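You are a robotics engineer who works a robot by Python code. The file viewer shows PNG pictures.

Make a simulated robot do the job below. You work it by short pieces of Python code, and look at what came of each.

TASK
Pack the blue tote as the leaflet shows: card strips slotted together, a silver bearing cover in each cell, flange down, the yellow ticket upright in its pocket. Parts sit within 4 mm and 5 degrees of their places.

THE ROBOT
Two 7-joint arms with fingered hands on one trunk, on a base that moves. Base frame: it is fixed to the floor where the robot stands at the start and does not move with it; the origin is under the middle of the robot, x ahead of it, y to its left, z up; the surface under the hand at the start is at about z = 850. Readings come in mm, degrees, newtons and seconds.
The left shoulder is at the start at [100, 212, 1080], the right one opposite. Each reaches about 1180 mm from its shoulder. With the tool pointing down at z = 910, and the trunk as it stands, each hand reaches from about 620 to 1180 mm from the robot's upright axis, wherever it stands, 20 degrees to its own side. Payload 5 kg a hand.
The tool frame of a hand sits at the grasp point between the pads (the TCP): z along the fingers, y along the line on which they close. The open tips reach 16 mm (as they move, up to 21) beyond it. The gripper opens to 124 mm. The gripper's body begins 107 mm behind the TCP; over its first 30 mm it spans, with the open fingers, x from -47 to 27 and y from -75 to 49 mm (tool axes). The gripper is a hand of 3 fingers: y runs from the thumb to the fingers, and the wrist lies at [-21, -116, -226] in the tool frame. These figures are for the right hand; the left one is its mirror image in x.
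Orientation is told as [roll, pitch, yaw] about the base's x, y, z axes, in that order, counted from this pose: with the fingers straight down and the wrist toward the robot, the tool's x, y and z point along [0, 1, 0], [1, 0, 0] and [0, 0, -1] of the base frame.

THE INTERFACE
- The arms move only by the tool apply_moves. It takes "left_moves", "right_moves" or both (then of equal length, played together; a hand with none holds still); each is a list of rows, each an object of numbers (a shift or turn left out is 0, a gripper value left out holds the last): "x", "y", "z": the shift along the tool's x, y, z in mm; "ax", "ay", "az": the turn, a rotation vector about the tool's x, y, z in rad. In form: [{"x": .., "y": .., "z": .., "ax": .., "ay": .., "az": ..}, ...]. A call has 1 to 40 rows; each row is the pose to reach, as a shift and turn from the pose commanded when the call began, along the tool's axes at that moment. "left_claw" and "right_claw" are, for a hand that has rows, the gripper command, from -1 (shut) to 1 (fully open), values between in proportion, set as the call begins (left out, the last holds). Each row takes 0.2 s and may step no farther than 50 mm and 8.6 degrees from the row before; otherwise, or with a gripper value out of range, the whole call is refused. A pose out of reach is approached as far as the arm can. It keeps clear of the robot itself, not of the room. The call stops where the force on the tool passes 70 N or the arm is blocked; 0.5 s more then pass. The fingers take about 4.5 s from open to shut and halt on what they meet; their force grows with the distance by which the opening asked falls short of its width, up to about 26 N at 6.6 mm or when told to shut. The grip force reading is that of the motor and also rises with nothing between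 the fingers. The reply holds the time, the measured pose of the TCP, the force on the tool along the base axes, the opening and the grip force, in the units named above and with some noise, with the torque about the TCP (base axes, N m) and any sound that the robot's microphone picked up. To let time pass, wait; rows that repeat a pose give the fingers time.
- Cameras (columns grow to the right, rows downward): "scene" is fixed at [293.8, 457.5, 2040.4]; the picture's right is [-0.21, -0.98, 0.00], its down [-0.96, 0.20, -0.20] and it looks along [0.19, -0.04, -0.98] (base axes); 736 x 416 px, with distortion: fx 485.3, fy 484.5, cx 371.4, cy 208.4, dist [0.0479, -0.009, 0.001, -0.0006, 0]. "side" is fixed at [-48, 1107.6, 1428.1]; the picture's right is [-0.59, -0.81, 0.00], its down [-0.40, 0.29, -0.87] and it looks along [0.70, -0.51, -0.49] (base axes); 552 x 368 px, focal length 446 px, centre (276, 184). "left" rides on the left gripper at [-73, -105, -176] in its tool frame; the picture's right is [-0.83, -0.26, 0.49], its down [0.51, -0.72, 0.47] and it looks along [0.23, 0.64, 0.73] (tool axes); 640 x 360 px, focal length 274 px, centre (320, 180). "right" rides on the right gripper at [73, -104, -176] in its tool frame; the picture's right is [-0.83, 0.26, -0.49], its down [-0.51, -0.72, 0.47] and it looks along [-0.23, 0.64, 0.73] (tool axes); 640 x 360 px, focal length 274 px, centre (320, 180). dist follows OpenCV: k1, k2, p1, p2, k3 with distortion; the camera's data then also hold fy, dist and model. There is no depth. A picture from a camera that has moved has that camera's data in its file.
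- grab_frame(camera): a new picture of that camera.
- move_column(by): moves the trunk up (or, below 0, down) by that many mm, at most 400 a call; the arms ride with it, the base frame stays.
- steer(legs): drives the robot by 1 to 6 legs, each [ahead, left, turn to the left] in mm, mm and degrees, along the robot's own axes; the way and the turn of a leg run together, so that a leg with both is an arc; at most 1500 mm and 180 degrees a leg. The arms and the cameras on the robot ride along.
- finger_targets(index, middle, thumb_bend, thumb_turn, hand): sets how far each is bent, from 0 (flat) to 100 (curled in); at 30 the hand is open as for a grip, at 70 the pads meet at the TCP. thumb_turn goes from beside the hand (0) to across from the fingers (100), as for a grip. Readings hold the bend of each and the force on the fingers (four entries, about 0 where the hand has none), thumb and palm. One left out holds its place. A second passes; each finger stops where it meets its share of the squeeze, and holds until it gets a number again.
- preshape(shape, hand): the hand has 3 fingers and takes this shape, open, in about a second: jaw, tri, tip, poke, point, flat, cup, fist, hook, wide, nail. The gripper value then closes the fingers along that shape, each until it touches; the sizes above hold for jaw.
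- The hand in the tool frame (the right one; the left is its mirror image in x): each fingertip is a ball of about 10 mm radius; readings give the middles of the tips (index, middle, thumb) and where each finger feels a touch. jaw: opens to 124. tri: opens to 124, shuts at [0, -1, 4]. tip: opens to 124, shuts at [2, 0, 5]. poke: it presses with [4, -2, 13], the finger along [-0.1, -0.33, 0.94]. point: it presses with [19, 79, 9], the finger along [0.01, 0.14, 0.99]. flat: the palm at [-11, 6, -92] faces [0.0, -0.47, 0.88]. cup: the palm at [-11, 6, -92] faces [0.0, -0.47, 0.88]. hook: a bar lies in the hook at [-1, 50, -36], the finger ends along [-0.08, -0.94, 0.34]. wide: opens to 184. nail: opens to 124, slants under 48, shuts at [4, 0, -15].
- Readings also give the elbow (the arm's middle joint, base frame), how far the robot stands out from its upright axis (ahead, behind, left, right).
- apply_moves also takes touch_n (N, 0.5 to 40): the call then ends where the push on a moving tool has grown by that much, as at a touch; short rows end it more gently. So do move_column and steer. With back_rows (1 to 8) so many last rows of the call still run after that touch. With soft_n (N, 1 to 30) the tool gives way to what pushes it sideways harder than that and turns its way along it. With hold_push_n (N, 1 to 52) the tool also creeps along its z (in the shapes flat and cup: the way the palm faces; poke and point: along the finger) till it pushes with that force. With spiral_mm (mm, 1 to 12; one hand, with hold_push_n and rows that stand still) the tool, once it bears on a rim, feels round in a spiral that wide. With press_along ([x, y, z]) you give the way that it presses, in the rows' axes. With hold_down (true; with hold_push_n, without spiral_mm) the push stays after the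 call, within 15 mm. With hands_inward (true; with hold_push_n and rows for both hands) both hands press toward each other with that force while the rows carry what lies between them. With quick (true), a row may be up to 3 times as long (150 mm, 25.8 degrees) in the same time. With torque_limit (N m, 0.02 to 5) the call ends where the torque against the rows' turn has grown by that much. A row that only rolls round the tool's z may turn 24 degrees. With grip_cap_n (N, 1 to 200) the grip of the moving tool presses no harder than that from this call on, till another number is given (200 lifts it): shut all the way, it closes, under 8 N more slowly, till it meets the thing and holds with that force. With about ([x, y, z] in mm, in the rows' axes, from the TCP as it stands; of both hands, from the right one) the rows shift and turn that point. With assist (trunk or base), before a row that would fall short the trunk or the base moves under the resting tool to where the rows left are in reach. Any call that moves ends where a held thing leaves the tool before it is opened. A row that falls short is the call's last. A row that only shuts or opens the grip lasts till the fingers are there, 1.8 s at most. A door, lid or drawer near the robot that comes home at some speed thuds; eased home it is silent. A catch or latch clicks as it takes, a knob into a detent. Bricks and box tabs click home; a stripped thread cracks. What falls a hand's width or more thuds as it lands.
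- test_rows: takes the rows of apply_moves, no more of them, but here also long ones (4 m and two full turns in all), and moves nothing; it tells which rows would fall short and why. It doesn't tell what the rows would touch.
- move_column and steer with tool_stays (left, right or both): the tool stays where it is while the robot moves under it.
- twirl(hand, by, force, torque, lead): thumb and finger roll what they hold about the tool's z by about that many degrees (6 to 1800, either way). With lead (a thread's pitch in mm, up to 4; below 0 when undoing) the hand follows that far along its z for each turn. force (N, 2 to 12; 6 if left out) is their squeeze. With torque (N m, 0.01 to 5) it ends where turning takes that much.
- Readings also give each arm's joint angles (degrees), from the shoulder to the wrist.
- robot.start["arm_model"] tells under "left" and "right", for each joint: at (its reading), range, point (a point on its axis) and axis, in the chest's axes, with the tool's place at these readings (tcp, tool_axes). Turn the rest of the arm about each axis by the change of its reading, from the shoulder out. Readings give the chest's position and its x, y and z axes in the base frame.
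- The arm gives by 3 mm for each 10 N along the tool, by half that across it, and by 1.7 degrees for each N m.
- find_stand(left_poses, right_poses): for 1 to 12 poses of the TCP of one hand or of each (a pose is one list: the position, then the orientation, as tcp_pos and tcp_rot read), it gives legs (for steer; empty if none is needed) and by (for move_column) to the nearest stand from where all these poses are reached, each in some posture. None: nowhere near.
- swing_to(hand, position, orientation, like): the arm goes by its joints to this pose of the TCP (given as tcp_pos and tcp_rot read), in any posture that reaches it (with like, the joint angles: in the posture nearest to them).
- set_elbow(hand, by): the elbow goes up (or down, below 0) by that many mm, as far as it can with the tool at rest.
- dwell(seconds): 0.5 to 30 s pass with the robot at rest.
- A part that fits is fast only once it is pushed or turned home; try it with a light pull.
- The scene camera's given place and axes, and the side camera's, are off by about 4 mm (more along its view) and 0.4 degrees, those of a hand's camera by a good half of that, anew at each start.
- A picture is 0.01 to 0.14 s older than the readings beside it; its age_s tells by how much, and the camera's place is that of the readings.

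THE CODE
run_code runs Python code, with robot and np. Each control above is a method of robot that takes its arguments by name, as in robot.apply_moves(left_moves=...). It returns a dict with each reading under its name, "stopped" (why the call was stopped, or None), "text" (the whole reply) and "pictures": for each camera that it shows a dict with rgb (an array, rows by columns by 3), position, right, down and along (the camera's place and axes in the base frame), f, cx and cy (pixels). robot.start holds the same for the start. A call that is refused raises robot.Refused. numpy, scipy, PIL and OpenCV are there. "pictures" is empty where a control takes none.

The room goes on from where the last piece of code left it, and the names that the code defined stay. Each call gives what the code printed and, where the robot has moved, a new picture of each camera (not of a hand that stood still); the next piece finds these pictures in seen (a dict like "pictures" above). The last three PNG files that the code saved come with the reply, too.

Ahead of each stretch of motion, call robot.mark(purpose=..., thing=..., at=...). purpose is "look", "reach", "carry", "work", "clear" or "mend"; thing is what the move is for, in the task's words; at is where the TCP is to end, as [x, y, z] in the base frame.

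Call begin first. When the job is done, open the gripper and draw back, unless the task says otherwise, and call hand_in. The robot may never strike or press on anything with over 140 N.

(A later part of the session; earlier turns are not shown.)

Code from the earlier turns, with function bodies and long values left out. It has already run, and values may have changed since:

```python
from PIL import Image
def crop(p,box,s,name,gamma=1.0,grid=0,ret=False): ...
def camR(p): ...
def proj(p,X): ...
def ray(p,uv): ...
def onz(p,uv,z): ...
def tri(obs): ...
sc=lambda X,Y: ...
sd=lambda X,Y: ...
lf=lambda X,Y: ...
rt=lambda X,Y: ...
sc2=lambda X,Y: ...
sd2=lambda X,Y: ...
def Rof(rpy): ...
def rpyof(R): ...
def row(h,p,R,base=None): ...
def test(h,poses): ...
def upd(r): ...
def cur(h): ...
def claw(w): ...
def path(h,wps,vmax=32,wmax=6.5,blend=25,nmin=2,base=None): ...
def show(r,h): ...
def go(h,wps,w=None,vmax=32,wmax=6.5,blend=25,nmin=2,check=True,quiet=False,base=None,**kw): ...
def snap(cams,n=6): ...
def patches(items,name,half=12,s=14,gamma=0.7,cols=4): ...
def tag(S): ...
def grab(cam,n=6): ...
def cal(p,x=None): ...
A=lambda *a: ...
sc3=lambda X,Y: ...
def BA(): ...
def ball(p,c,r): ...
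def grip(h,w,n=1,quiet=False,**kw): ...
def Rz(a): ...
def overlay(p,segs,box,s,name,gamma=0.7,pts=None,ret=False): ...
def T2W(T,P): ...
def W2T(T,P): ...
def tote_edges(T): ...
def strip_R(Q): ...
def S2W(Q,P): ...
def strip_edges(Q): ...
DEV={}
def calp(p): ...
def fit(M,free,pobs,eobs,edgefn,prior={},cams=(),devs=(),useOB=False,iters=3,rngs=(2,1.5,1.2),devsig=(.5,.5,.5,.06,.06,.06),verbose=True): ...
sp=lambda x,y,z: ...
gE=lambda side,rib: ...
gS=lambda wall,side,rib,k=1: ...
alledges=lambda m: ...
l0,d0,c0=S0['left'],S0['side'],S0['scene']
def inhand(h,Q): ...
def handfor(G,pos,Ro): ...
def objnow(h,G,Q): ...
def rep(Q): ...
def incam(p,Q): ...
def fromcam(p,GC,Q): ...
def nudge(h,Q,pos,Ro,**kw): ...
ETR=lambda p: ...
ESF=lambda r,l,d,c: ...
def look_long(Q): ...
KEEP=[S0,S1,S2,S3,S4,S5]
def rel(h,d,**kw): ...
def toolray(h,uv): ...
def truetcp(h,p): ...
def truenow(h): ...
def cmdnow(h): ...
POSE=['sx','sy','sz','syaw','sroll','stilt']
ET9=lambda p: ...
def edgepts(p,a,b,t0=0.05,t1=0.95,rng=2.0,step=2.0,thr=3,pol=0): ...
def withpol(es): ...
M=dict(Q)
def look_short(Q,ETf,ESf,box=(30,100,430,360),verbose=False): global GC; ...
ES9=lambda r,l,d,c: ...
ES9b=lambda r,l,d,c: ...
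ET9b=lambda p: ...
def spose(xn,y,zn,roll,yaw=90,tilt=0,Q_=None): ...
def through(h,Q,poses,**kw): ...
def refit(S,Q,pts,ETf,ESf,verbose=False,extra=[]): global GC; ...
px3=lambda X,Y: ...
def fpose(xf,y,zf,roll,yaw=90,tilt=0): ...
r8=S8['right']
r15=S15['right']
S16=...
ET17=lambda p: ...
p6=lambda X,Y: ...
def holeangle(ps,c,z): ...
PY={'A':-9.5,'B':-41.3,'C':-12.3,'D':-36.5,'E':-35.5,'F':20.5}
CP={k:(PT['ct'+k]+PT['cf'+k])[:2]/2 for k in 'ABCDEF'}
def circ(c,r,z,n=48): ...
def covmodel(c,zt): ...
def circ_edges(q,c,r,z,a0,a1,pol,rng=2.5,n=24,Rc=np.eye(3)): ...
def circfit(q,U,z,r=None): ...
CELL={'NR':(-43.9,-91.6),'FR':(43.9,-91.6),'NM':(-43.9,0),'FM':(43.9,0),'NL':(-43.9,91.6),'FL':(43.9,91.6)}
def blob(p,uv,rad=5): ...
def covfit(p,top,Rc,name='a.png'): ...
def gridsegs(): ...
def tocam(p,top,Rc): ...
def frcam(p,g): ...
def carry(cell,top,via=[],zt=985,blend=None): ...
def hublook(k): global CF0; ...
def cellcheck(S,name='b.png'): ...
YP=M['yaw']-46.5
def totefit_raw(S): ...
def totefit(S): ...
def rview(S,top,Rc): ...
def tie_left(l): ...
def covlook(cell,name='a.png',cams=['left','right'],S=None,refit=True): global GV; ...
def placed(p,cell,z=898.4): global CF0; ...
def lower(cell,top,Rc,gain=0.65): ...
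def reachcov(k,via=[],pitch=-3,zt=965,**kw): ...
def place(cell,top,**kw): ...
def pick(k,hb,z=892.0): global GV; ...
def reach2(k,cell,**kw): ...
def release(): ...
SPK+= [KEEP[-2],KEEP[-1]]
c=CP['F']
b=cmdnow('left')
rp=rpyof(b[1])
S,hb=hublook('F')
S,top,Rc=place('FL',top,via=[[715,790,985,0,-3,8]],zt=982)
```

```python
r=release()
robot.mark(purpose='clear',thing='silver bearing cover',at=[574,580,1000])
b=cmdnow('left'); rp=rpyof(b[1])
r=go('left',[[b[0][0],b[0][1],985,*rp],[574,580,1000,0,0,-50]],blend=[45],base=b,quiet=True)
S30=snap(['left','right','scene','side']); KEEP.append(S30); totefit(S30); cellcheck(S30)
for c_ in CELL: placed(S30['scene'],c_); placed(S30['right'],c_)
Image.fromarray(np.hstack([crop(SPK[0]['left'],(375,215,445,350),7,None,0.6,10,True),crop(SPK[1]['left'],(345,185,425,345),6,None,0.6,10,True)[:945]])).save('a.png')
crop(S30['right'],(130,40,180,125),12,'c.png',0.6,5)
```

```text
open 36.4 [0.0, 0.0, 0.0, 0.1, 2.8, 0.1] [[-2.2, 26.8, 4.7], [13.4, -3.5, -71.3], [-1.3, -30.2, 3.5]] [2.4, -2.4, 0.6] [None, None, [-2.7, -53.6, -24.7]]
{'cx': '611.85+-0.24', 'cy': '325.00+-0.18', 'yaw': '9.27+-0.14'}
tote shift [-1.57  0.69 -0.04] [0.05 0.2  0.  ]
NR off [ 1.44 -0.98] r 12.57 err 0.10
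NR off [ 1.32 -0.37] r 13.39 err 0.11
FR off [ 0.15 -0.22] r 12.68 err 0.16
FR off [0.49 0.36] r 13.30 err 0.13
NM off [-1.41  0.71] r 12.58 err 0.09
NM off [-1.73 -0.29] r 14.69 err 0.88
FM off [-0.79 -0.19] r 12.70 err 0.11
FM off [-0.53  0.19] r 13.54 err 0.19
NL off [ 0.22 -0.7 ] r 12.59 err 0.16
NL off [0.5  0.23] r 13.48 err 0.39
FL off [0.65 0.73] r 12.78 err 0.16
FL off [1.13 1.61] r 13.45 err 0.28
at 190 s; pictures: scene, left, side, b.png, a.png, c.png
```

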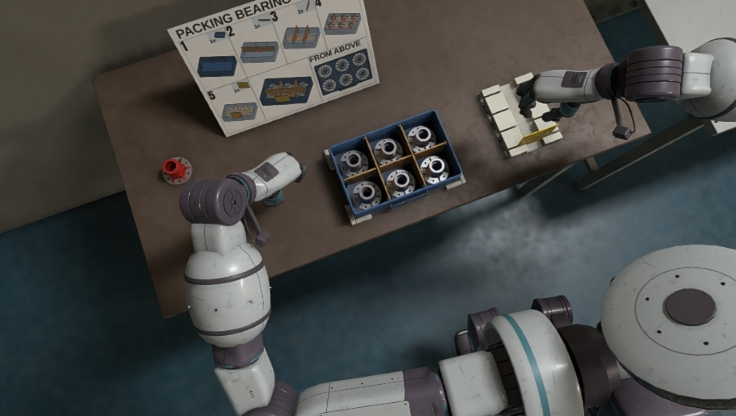

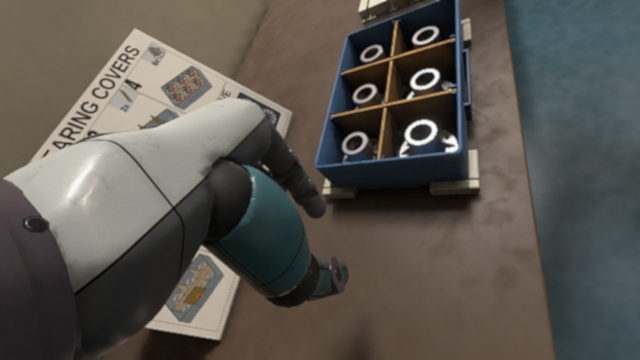

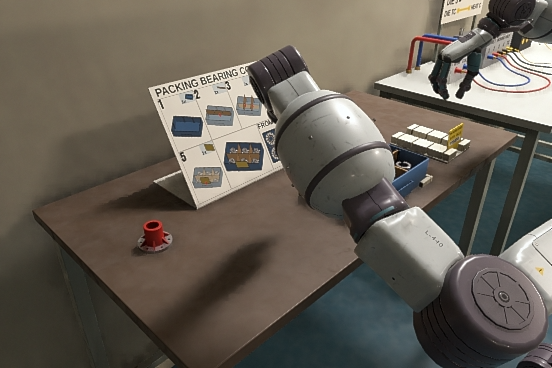

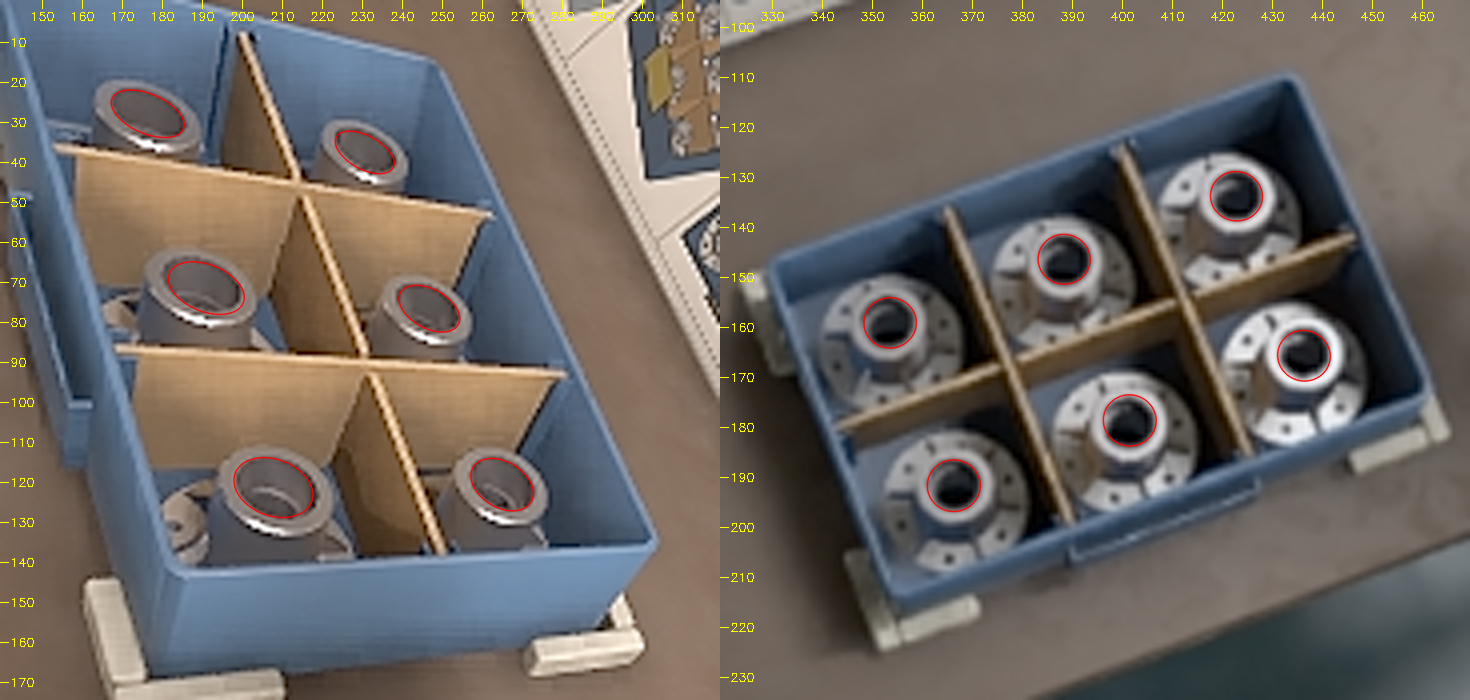

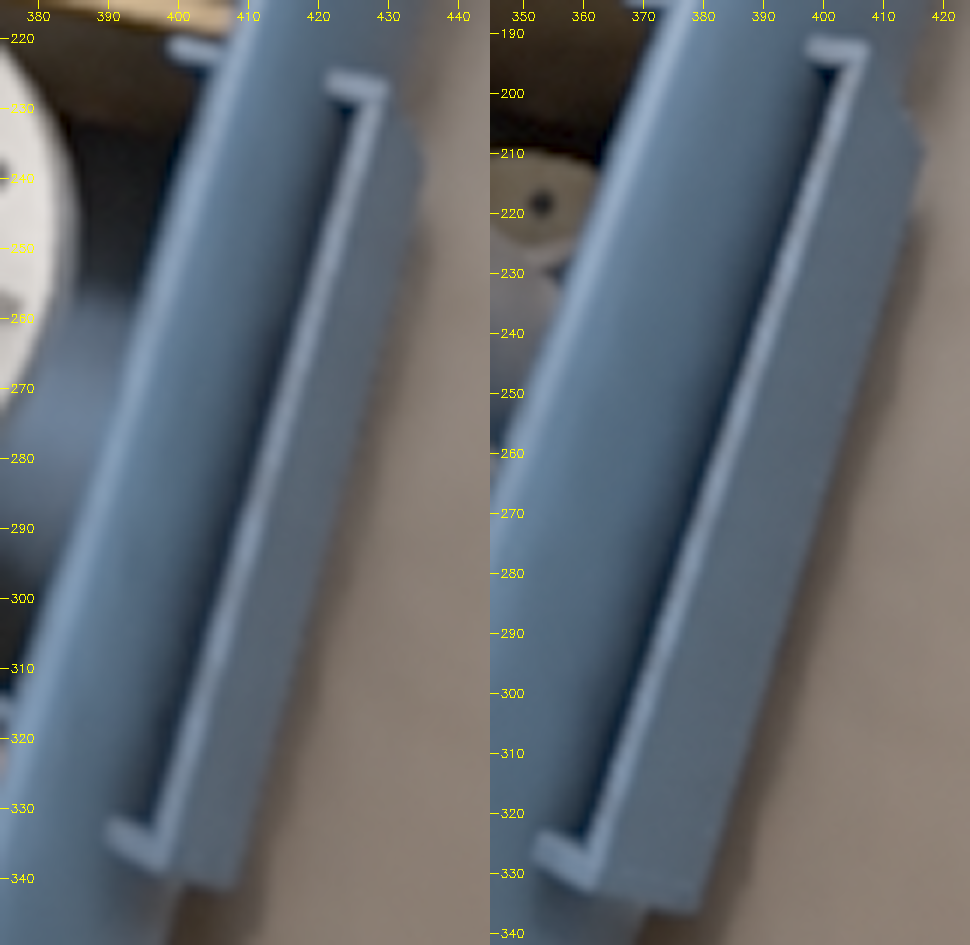

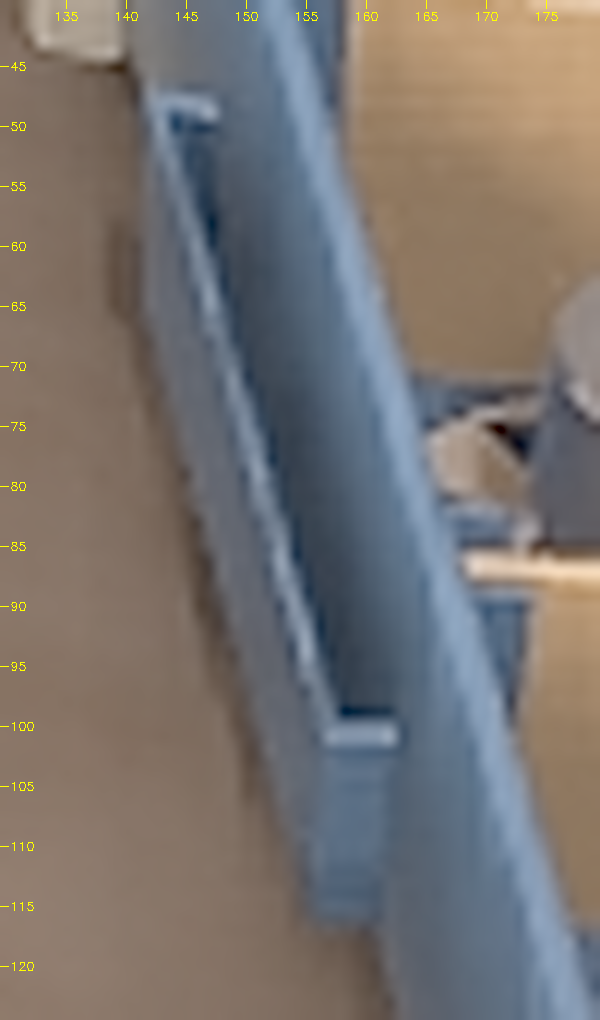

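```python
pa=lambda X,Y:(calp(SPK[0]['left']),A(375+X/7,215+Y/7)); pb=lambda X,Y:(calp(SPK[1]['left']),A(345+(X-490)/6,185+Y/6)); pc=lambda X,Y:(calp(S30['right']),A(130+X/12,40+Y/12))
for nm,o in {'R wall':[pa(326,95),pb(805,61),pc(397,721)],'R inner':[pa(360,103),pb(840,65),pc(341,720)],'R outer':[pa(390,80),pb(871,43),pc(325,747)],'L wall':[pa(111,815),pb(540,830),pc(219,120)],'L inner':[pa(153,835),pb(584,848),pc(170,113)],'L outer':[pa(167,876),pb(592,893),pc(145,92)],'R bot':[pa(428,155),pb(927,148),pc(313,922)],'L bot':[pa(235,890),pb(695,913),pc(143,300)]}.items():
    X,e=tri(o); print(nm,W2T(M,X),e)
r16=S16['right']; rr=S30['right']
patches([(rr,(255,270)),(rr,(238,281)),(r16,(205.5,226.8)),(r16,(346.5,300)),(r15,(204,233.6)),(r15,(334.5,300.4)),(r8,(137,323)),(S30['side'],(463,123))],'a.png')
crop(S30['side'],(430,110,480,165),14,'b.png',0.7,5)
crop(rr,(200,230,340,360),7,'c.png',0.7,10)
```

```text
R wall [-90.06 -46.33 887.86] [array([-0.1, -0.1]), array([-0.1,  0.1]), array([-0.1,  0. ])]
R inner [-94.99 -46.37 888.09] [array([ 0.3, -0.1]), array([0.4, 0.3]), array([ 0.4, -0.1])]
R outer [-97.58 -50.26 887.86] [array([0., 0.]), array([ 0.2, -0. ]), array([ 0.2, -0. ])]
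L wall [-90.34  46.75 888.21] [array([0.1, 0.1]), array([0.5, 0.1]), array([ 0.3, -0.1])]
L inner [-95.59  46.47 888.48] [array([ 0.1, -0.1]), array([0.3, 0.3]), array([ 0.2, -0. ])]
L outer [-97.85  49.89 888.09] [array([-0.4, -0.2]), array([0.4, 0.2]), array([-0., -0.])]
R bot [-97.11 -50.03 857.18] [array([0.3, 0.4]), array([ 0.2, -0.4]), array([ 0.4, -0. ])]
L bot [-97.51  49.9  856.06] [array([-0.1, -0.2]), array([0.4, 0.3]), array([ 0.2, -0. ])]
at 190 s; pictures: a.png, b.png, c.png
```

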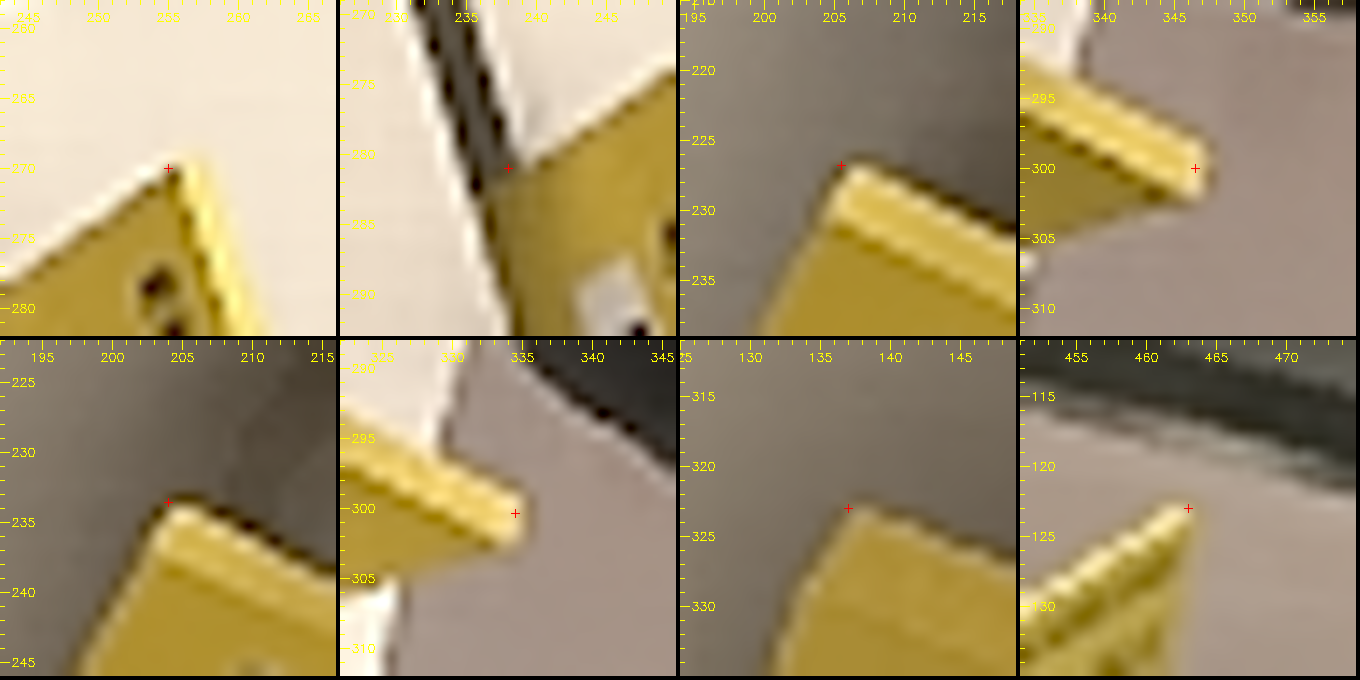

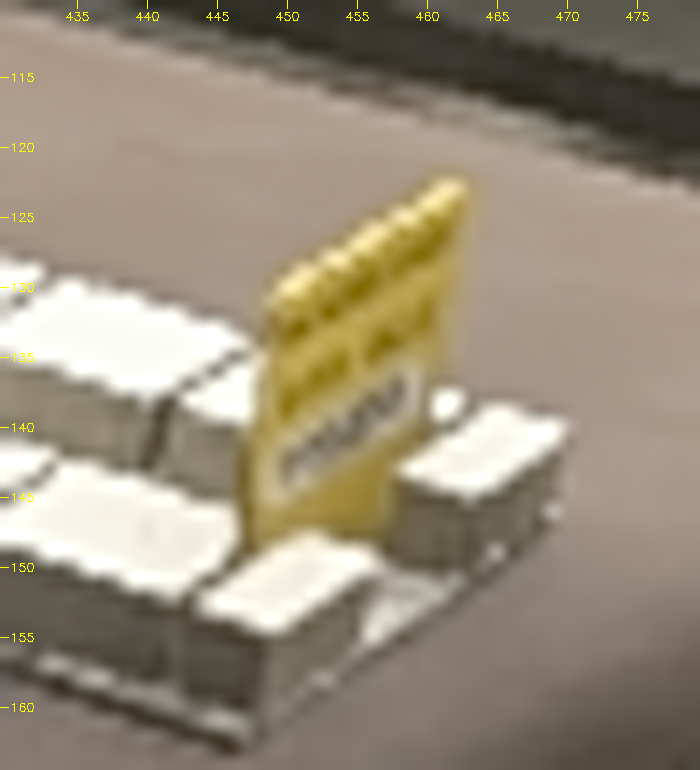

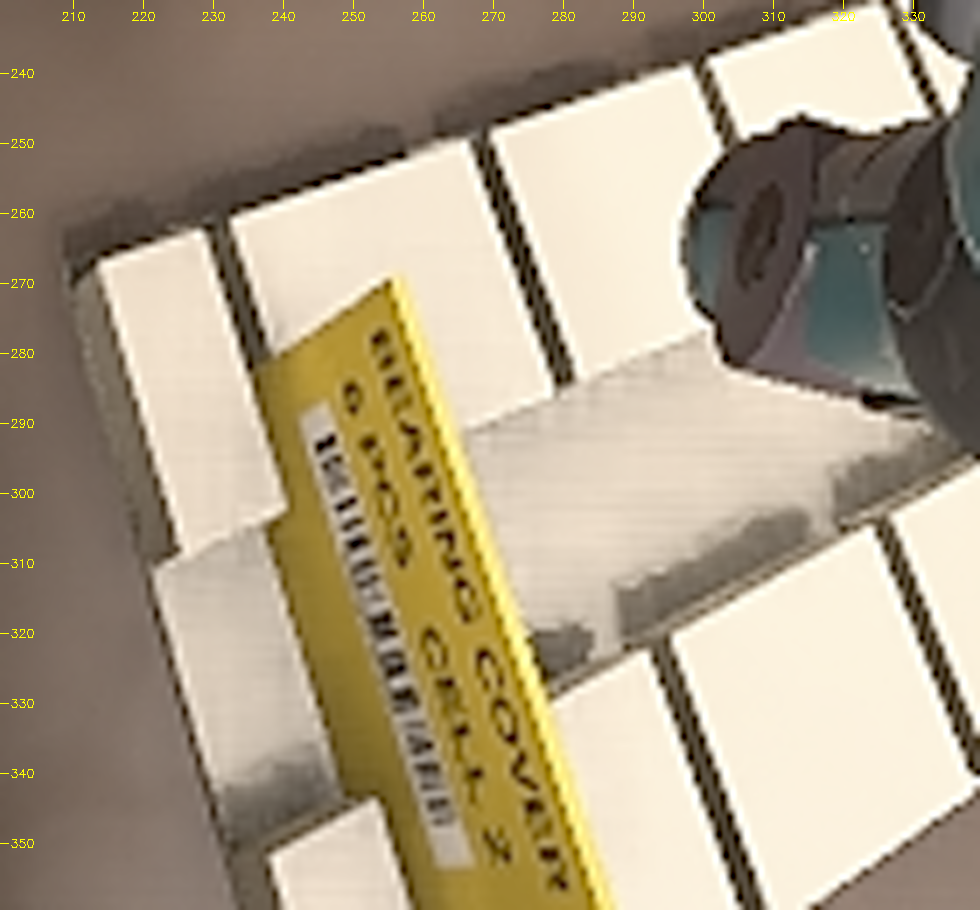

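```python
sd30=calp(S30['side'])
TKL,e=tri([(calp(r15),A(203.4,235.2)),(calp(r8),A(135.5,325.5)),(calp(r16),A(205.2,228.5)),(calp(rr),A(256.4,269)),(sd30,A(449.3,131.3)),(cal(c0),sc3(737,772)[1])]); print(TKL,e)
TKR,e=tri([(calp(r15),A(335,301)),(calp(r16),A(347.4,299.9)),(sd30,A(463,122.3)),(cal(c0),sc3(1088,642)[1])]); print(TKR,e,np.linalg.norm(TKL-TKR))
TK=(TKL+TKR)/2; dd=TKL-TKR; print(TK,np.degrees(np.arctan2(-dd[0],dd[1])))
robot.mark(purpose='reach',thing='yellow ticket',at=[float(TK[0]),float(TK[1]),float(TK[2]-7)])
r=go('right',[[TK[0],TK[1],TK[2]+50,0,-4.5,9.3],[TK[0],TK[1],TK[2]+10,0,-4.5,9.3]],blend=[22],base=cmdnow('right'),vmax=25,wmax=7)
S31=snap(['right'],3); KEEP.append(S31)
pp,RR=truetcp('right',S31['right']); print(pp)
overlay(calp(S31['right']),[np.array([TKL,TKR])],(200,150,440,330),4,'a.png')
```

```text
[601.73  14.37 933.28] [array([ 1.2, -1.7]), array([-0.3, -0.7]), array([-2.2,  0.6]), array([-0.1,  0.2]), array([0.1, 0.2]), array([ 0.4, -0.3])]
[615.79 -74.18 935.45] [array([ 0.3, -2.4]), array([-1.4,  0.6]), array([0.6, 0.1]), array([ 0.1, -0.3])] 89.6886372214481
[608.76 -29.9  934.36] 9.023184625072597
t 192.3 stopped: None
   tcp_pos [606.5, -30.1, 945.2]
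   tcp_rot [0.2, -4.5, 9.3]
   wrist_force [0.3, -0.1, 0.3]
   ft_torque [-0.02, -0.01, -0.03]
   grip_width 20.7
   gripper_force 0.0
   finger forces [0.1, 0.0, 0.0, 0.0, 0.1, 0.1]
   fingertips [[8.9, 19.4, 5.0], [-15.8, 18.6, 4.2], [-0.7, -21.2, 3.7]]
   joint angles [138.4, 43.7, -88.3, 136.1, 61.5, -85.9, 84.5]
  * right joints allow a turn about the tool's z of [100.0, -250.0]
[607.07 -30.41 943.7 ]
at 192 s; pictures: scene, right, side, a.png
```

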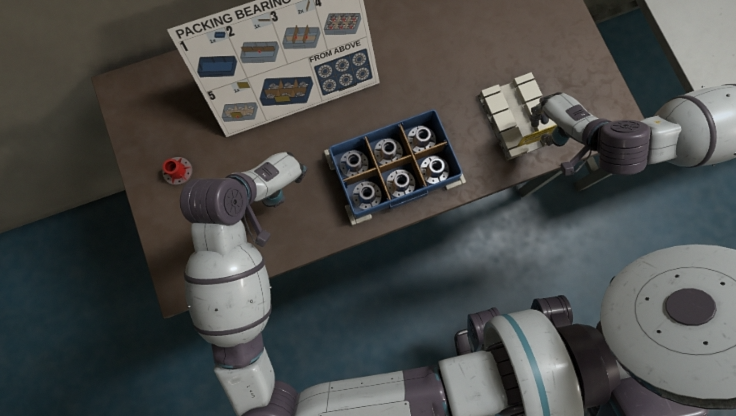

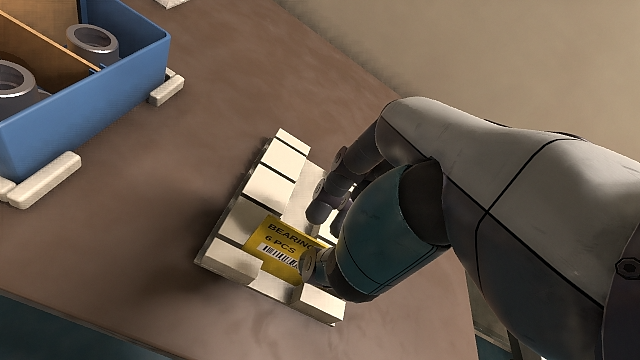

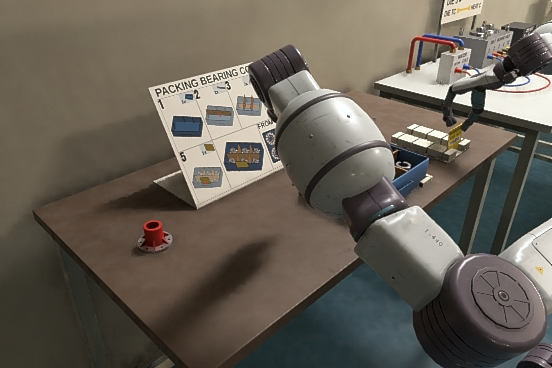

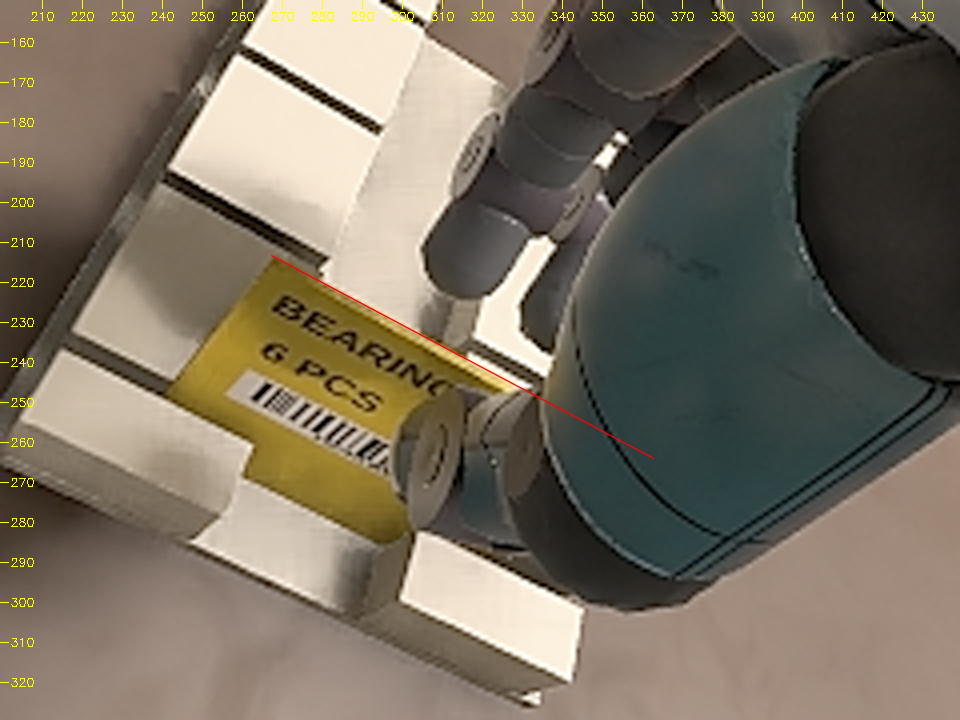

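```python
r=rel('right',[0.9,0.3,-14.4],vmax=6,quiet=True)
print(truenow('right')[0])
r=grip('right',0,1,grip_cap_n=10)
S32=snap(['right'],3); KEEP.append(S32)
pp,RR=truetcp('right',S32['right']); print(pp)
overlay(calp(S32['right']),[np.array([TKL,TKR])],(200,150,440,330),4,'a.png')
b=cmdnow('right'); hv=T2W(M,[-101,0,0])[0]
w=[[b[0][0],b[0][1],1012,0,-4.5,9.3],[hv[0],hv[1],1012,0,-4.5,9.2],[hv[0],hv[1],975,0,-4.5,9.2]]
print(robot.test_rows(right_moves=path('right',w+[[hv[0]+8,hv[1],932,0,-4.5,9.2]],30,6,[40,15,5],base=b))['text'])
```

```text
[609.45 -30.78 930.  ]
t 195.1 stopped: None
   tcp_pos [609.5, -28.9, 930.3]
   tcp_rot [0.1, -4.4, 9.3]
   wrist_force [-0.3, -0.5, 0.5]
   ft_torque [-0.02, 0.02, 0.02]
   grip_width 0.2
   gripper_force 10.6
   finger forces [5.2, 3.0, 0.0, 0.1, 8.8, 0.1]
   fingertips [[8.2, 9.4, 3.6], [-16.1, 9.2, 4.3], [0.4, -8.7, 3.1]]
   joint angles [137.0, 43.6, -89.1, 136.1, 59.6, -85.5, 84.8]
  * left_mean force [-0.17, 0.08, 0.04]
  * right_mean force [0.02, -0.03, 0.3]
  * right_touch [[8.6, 1.2, 2.4], [-17.4, 1.7, 2.7], [-0.2, -1.0, 5.0]]
  * right joints allow a turn about the tool's z of [100.0, -250.0]
[609.2  -30.85 930.05]
every row is in reach
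right fingertips at the last pose, as now bent (base frame): [[529.0, 319.0, 930.0], [532.0, 295.0, 930.0], [512.0, 308.0, 929.0]]
at 195 s; pictures: scene, right, side, a.png
```

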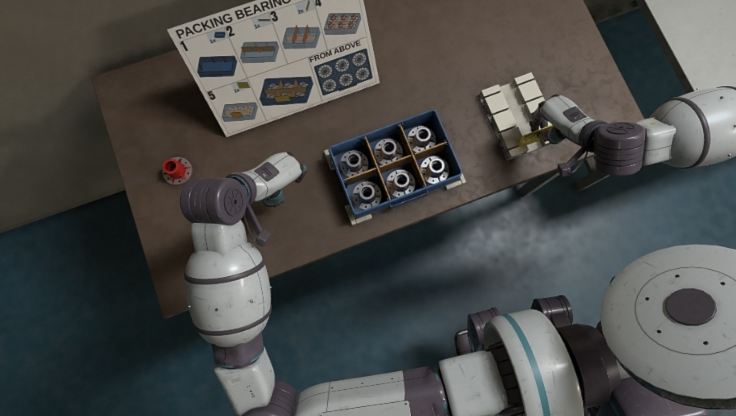

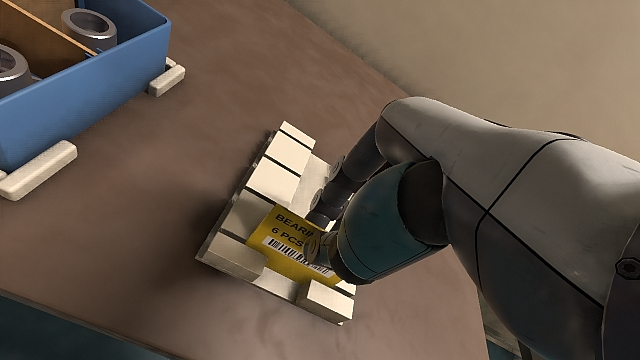

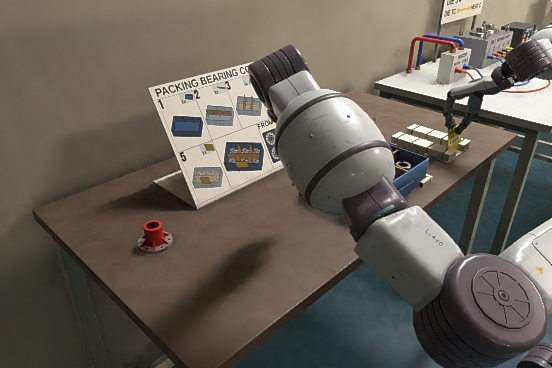

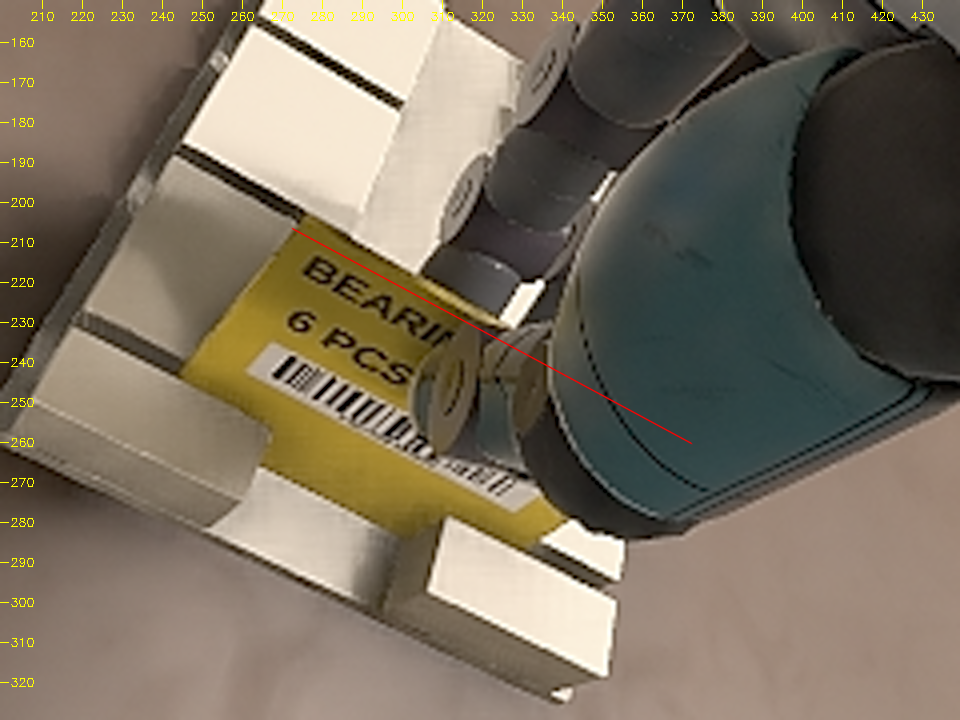

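```python
robot.mark(purpose='carry',thing='yellow ticket',at=[520,311,935])
r=go('right',w,blend=[40,18],base=b,vmax=28)
S33=snap(['right','left','scene','side']); KEEP.append(S33)
crop(S33['right'],(200,170,400,340),6,'a.png',0.6,10)
crop(S33['left'],(420,0,540,130),8,'b.png',0.6,10)
Image.fromarray(np.hstack([crop(S33['side'],(370,125,450,215),8,None,0.7,10,True),crop(S33['scene'],(365,150,445,240),8,None,0.7,10,True)])).save('c.png')
```

```text
t 199.4 stopped: None
   tcp_pos [512.4, 309.9, 976.9]
   tcp_rot [0.1, -4.5, 9.3]
   wrist_force [-0.6, -0.2, -0.5]
   ft_torque [0.03, 0.0, 0.0]
   grip_width 0.0
   gripper_force 9.9
   finger forces [5.5, 3.0, 0.0, 0.1, 8.6, 0.0]
   fingertips [[8.9, 9.6, 3.8], [-16.1, 9.2, 4.3], [0.4, -8.7, 3.1]]
   joint angles [149.0, -3.9, -89.4, 113.0, 70.5, -93.2, 108.2]
  * right_touch [[8.7, 2.2, 5.0], [-16.5, 0.5, 4.1], [-0.3, -1.0, 3.8]]
  * right joints allow a turn about the tool's z of [80.0, -260.0]
at 199 s; pictures: scene, right, side, a.png, b.png, c.png
```

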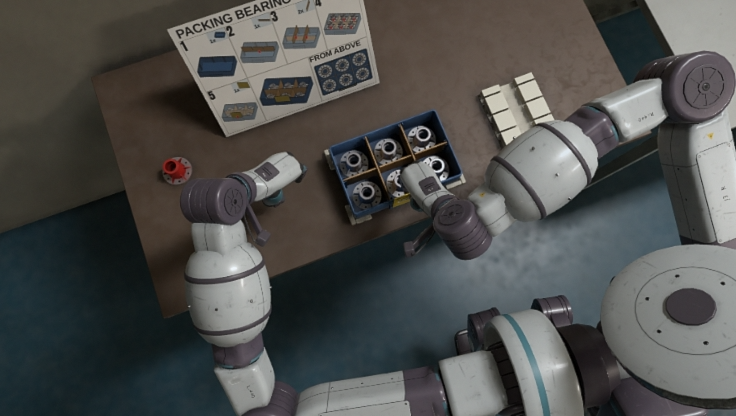

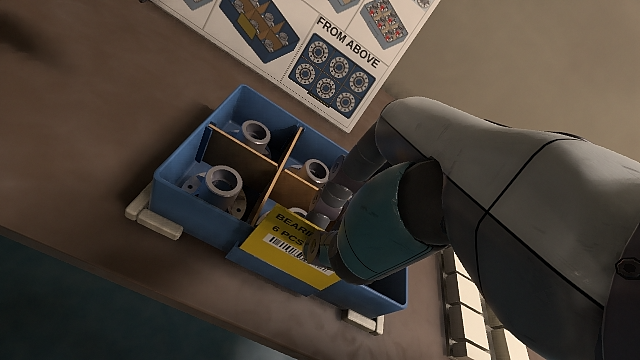

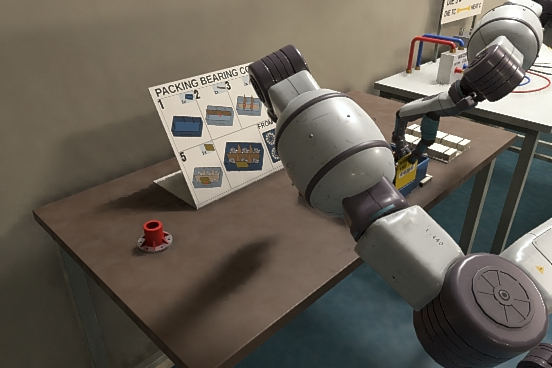

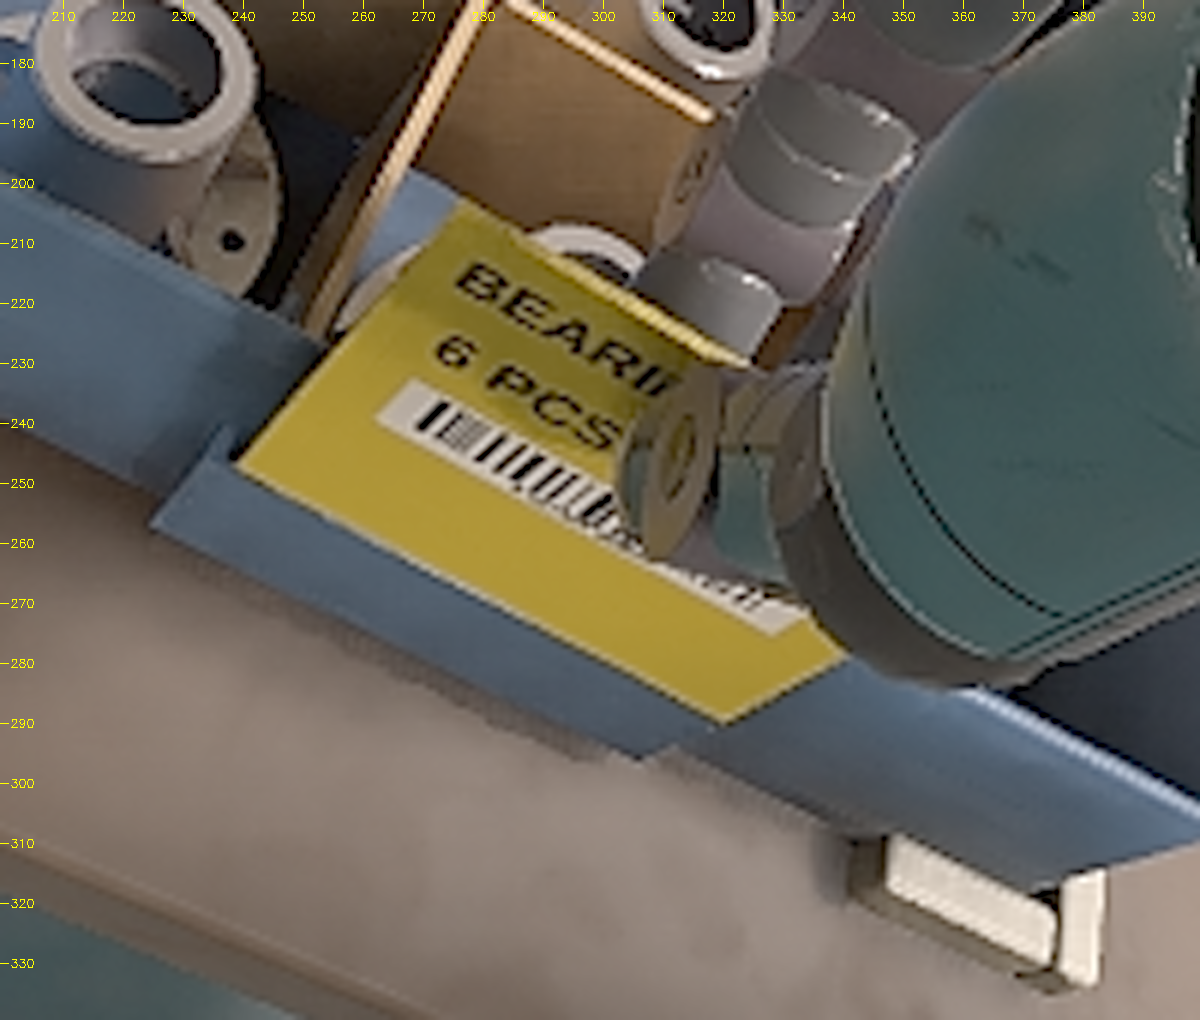

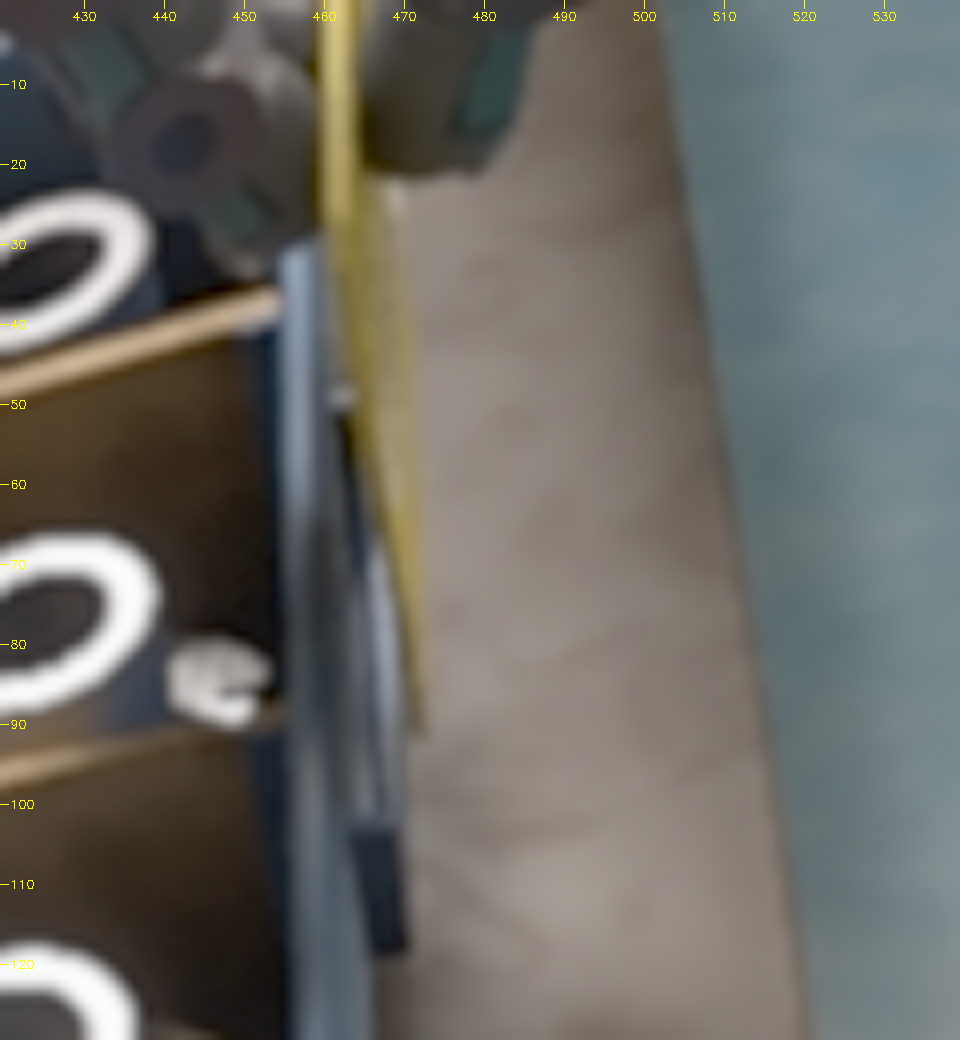

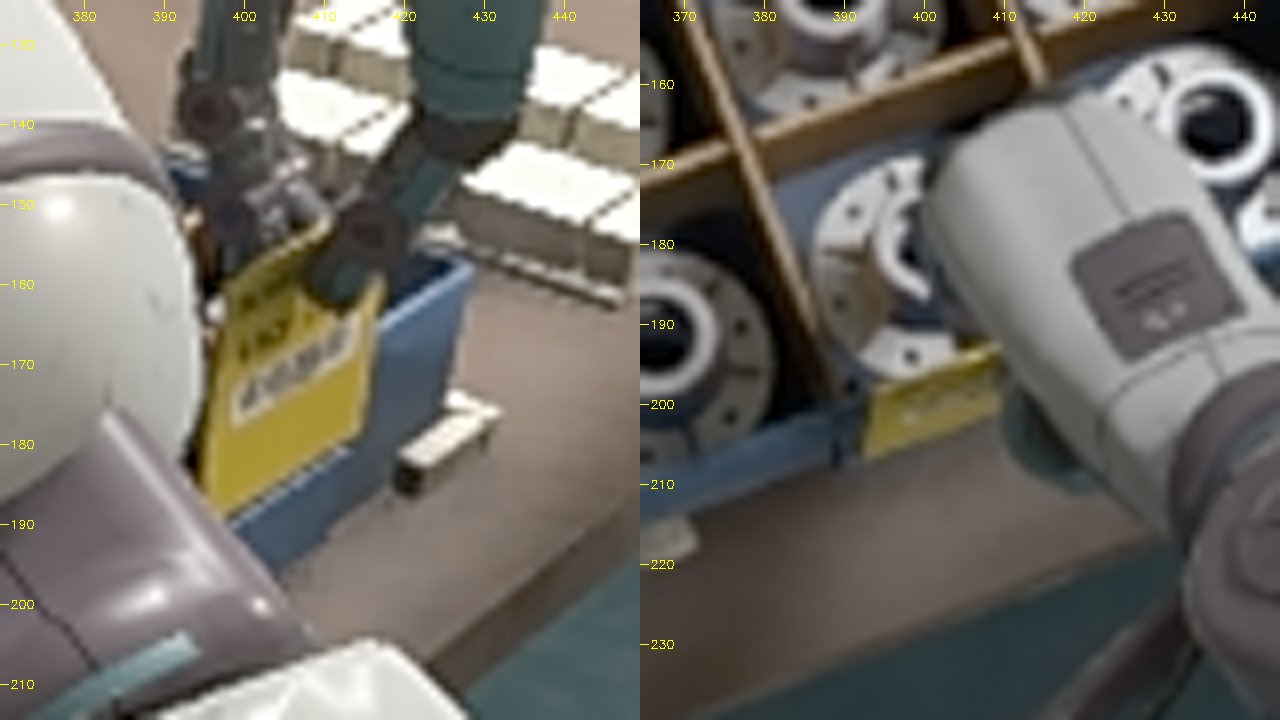

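```python
rr,l,d,c=[S33[k] for k in ['right','left','side','scene']]
tp=lambda x,y,z:(lambda m:T2W(m,[x,y,z]))
ra=lambda X,Y:A(200+X/6,170+Y/6); la=lambda X,Y:A(420+X/8,Y/8)
def pocket_edges(m):
    E={}
    E['pI']=T2W(m,[[-95.3,46.7,888],[-95.3,-46.7,888]]);E['pO']=T2W(m,[[-97.7,50,888],[-97.7,-50,888]]);E['pB']=T2W(m,[[-97.5,50,856.6],[-97.5,-50,856.6]])
    E['pL']=T2W(m,[[-97.7,50,888],[-97.5,50,856.6]]);E['pR']=T2W(m,[[-97.7,-50,888],[-97.5,-50,856.6]])
    E['pl']=T2W(m,[[-95.3,46.7,888],[-90,46.7,888]]);E['pr']=T2W(m,[[-95.3,-46.7,888],[-90,-46.7,888]]);E['pW']=T2W(m,[[-90,46.7,888],[-90,-46.7,888]])
    return E
tkedges=lambda m:{**tote_edges(m),**strip_edges(m),**pocket_edges(m)}
Q=dict(M); cc=T2W(M,[-100,0,981])[0]; Q.update(sx=cc[0],sy=cc[1],sz=cc[2],syaw=9.2,sroll=0,stilt=0,L=90,H=80,th=2.8)
PP=[(rr,tp(-97.5,50,856.6),ra(149,525),.4),(rr,tp(-97.5,-50,856.6),ra(640,762),.4),(l,tp(-97.7,50,888),la(403,828),.5),(l,tp(-97.5,50,856.6),la(411,955),.5)]
PK=[(rr,sp(0,1,0),ra(462,199),.5),(rr,sp(-1,1,1),ra(235,467),.3),(rr,sp(-1,-1,1),ra(725,724),.3),(l,sp(0,1,0),la(340,235),.6),(l,sp(0,1,1),la(421,742),.5),
(d,sp(-1,-1,1),A(370+360/8,125+437/8),.5),(d,sp(0,1,0),A(370+226/8,125+280/8),.6),(c,sp(0,1,0),A(365+228/8,150+390/8),.5),(c,sp(-1,1,1),A(365+222/8,150+459/8),.5)]
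ETK=lambda r,l:withpol([(r,'oL',.1,.9),(r,'oF',.05,.55),(r,'iF',.05,.55),(r,'iN',.8,.95),(r,'oR',.05,.25),(r,'iR',.05,.25),(l,'iN',.05,.6),(l,'oF',.05,.95),(l,'iF',.05,.95),(l,'iL',.1,.9)])
ESK=lambda r,l,d:[(r,'sBn',.05,.95),(r,'sLn',.4,.95),(r,'sRn',.7,.95),(r,'sTn',.3,.45),(l,'sTf',.05,.4),(l,'sTn',.12,.4),(d,'sBn',.2,.9),(d,'sRn',.5,.9)]
Q=fit(Q,POSE+['H'],PP+PK,[],None,devs=[rr,l],verbose=False)
Q=fit(Q,POSE+['H','L','th'],PP+PK,ETK(rr,l)+ESK(rr,l,d),tkedges,devs=[rr,l],rngs=(2,1.5,1.1),devsig=(1,1,1,.06,.06,.06),prior={'L':(90,.5),'th':(2.8,.4)}); rep(Q); print(DEV[id(rr)],DEV[id(l)])
def tkview(S,Q):
    sg=list(strip_edges(Q).values())+list(pocket_edges(Q).values())
    overlay(calp(S['right']),sg,(200,170,400,340),6,'a.png'); overlay(calp(S['left']),sg,(435,10,505,130),9,'b.png')
tkview(S33,Q); GC=incam(rr,Q); lK=l
```

```text
{'sx': '512.43+-0.79', 'sy': '310.22+-0.52', 'sz': '983.55+-1.46', 'syaw': '8.04+-0.31', 'sroll': '0.24+-0.37', 'stilt': '1.17+-0.61', 'H': '82.89+-1.57'}
  pt right [224.83 257.5 ] [-0.03  0.39]
  pt right [306.67 297.  ] [0.15 0.69]
  pt left [470.38 103.5 ] [-0.46 -0.63]
  pt left [471.38 119.38] [ 0.53 -0.07]
  pt right [277.   203.17] [ 0.13 -0.36]
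  pt right [239.17 247.83] [-0.22  0.15]
  pt right [320.83 290.67] [-0.12 -0.09]
  pt left [462.5   29.38] [-0.    3.12]
  pt left [472.62  92.75] [-0.44 -0.37]
  pt side [415.   179.62] [-0.1  -0.89]
  pt side [398.25 160.  ] [ 0.27 -0.43]
  pt scene [393.5  198.75] [0.81 0.08]
  pt scene [392.75 207.38] [0.15 0.15]
  edge right oL 51 0.01 0.09
  edge right oF 52 0.09 0.04
  edge right iF 51 -0.07 0.06
  edge right iN 17 -0.20 0.10
  edge right oR 15 0.04 0.03
  edge right iR 14 -0.18 0.03
  edge left iN 47 0.05 0.26
  edge left oF 61 0.25 0.07
  edge left iF 60 -0.35 0.09
  edge left iL 50 -0.08 0.22
  edge right sBn 41 -0.06 0.19
  edge right sLn 14 -0.01 0.10
  edge right sRn 6 -0.10 0.09
  edge right sTn 3 -0.02 0.41
  edge left sTf 9 0.06 0.08
  edge left sTn 7 -0.02 0.16
  edge side sBn 8 0.07 0.08
  edge side sRn 6 0.16 0.20
{'sx': '513.31+-0.28', 'sy': '310.53+-0.42', 'sz': '982.55+-0.58', 'syaw': '8.39+-0.24', 'sroll': '0.48+-0.30', 'stilt': '1.53+-0.34', 'H': '81.69+-0.89', 'L': '89.91+-0.35', 'th': '2.94+-0.20'}
bottom ends / top mid in tote [[-101.2, 46.6, 901.3], [-102.3, -43.3, 900.5], [-99.6, 0.9, 982.6]] roll,tilt,yaw [ 0.48  1.53 -0.72]
[-1.14 -1.39  2.23 -0.01  0.06  0.03] [-0.78  0.5  -0.46 -0.    0.01  0.  ]
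at 199 s; pictures: a.png, b.png
```

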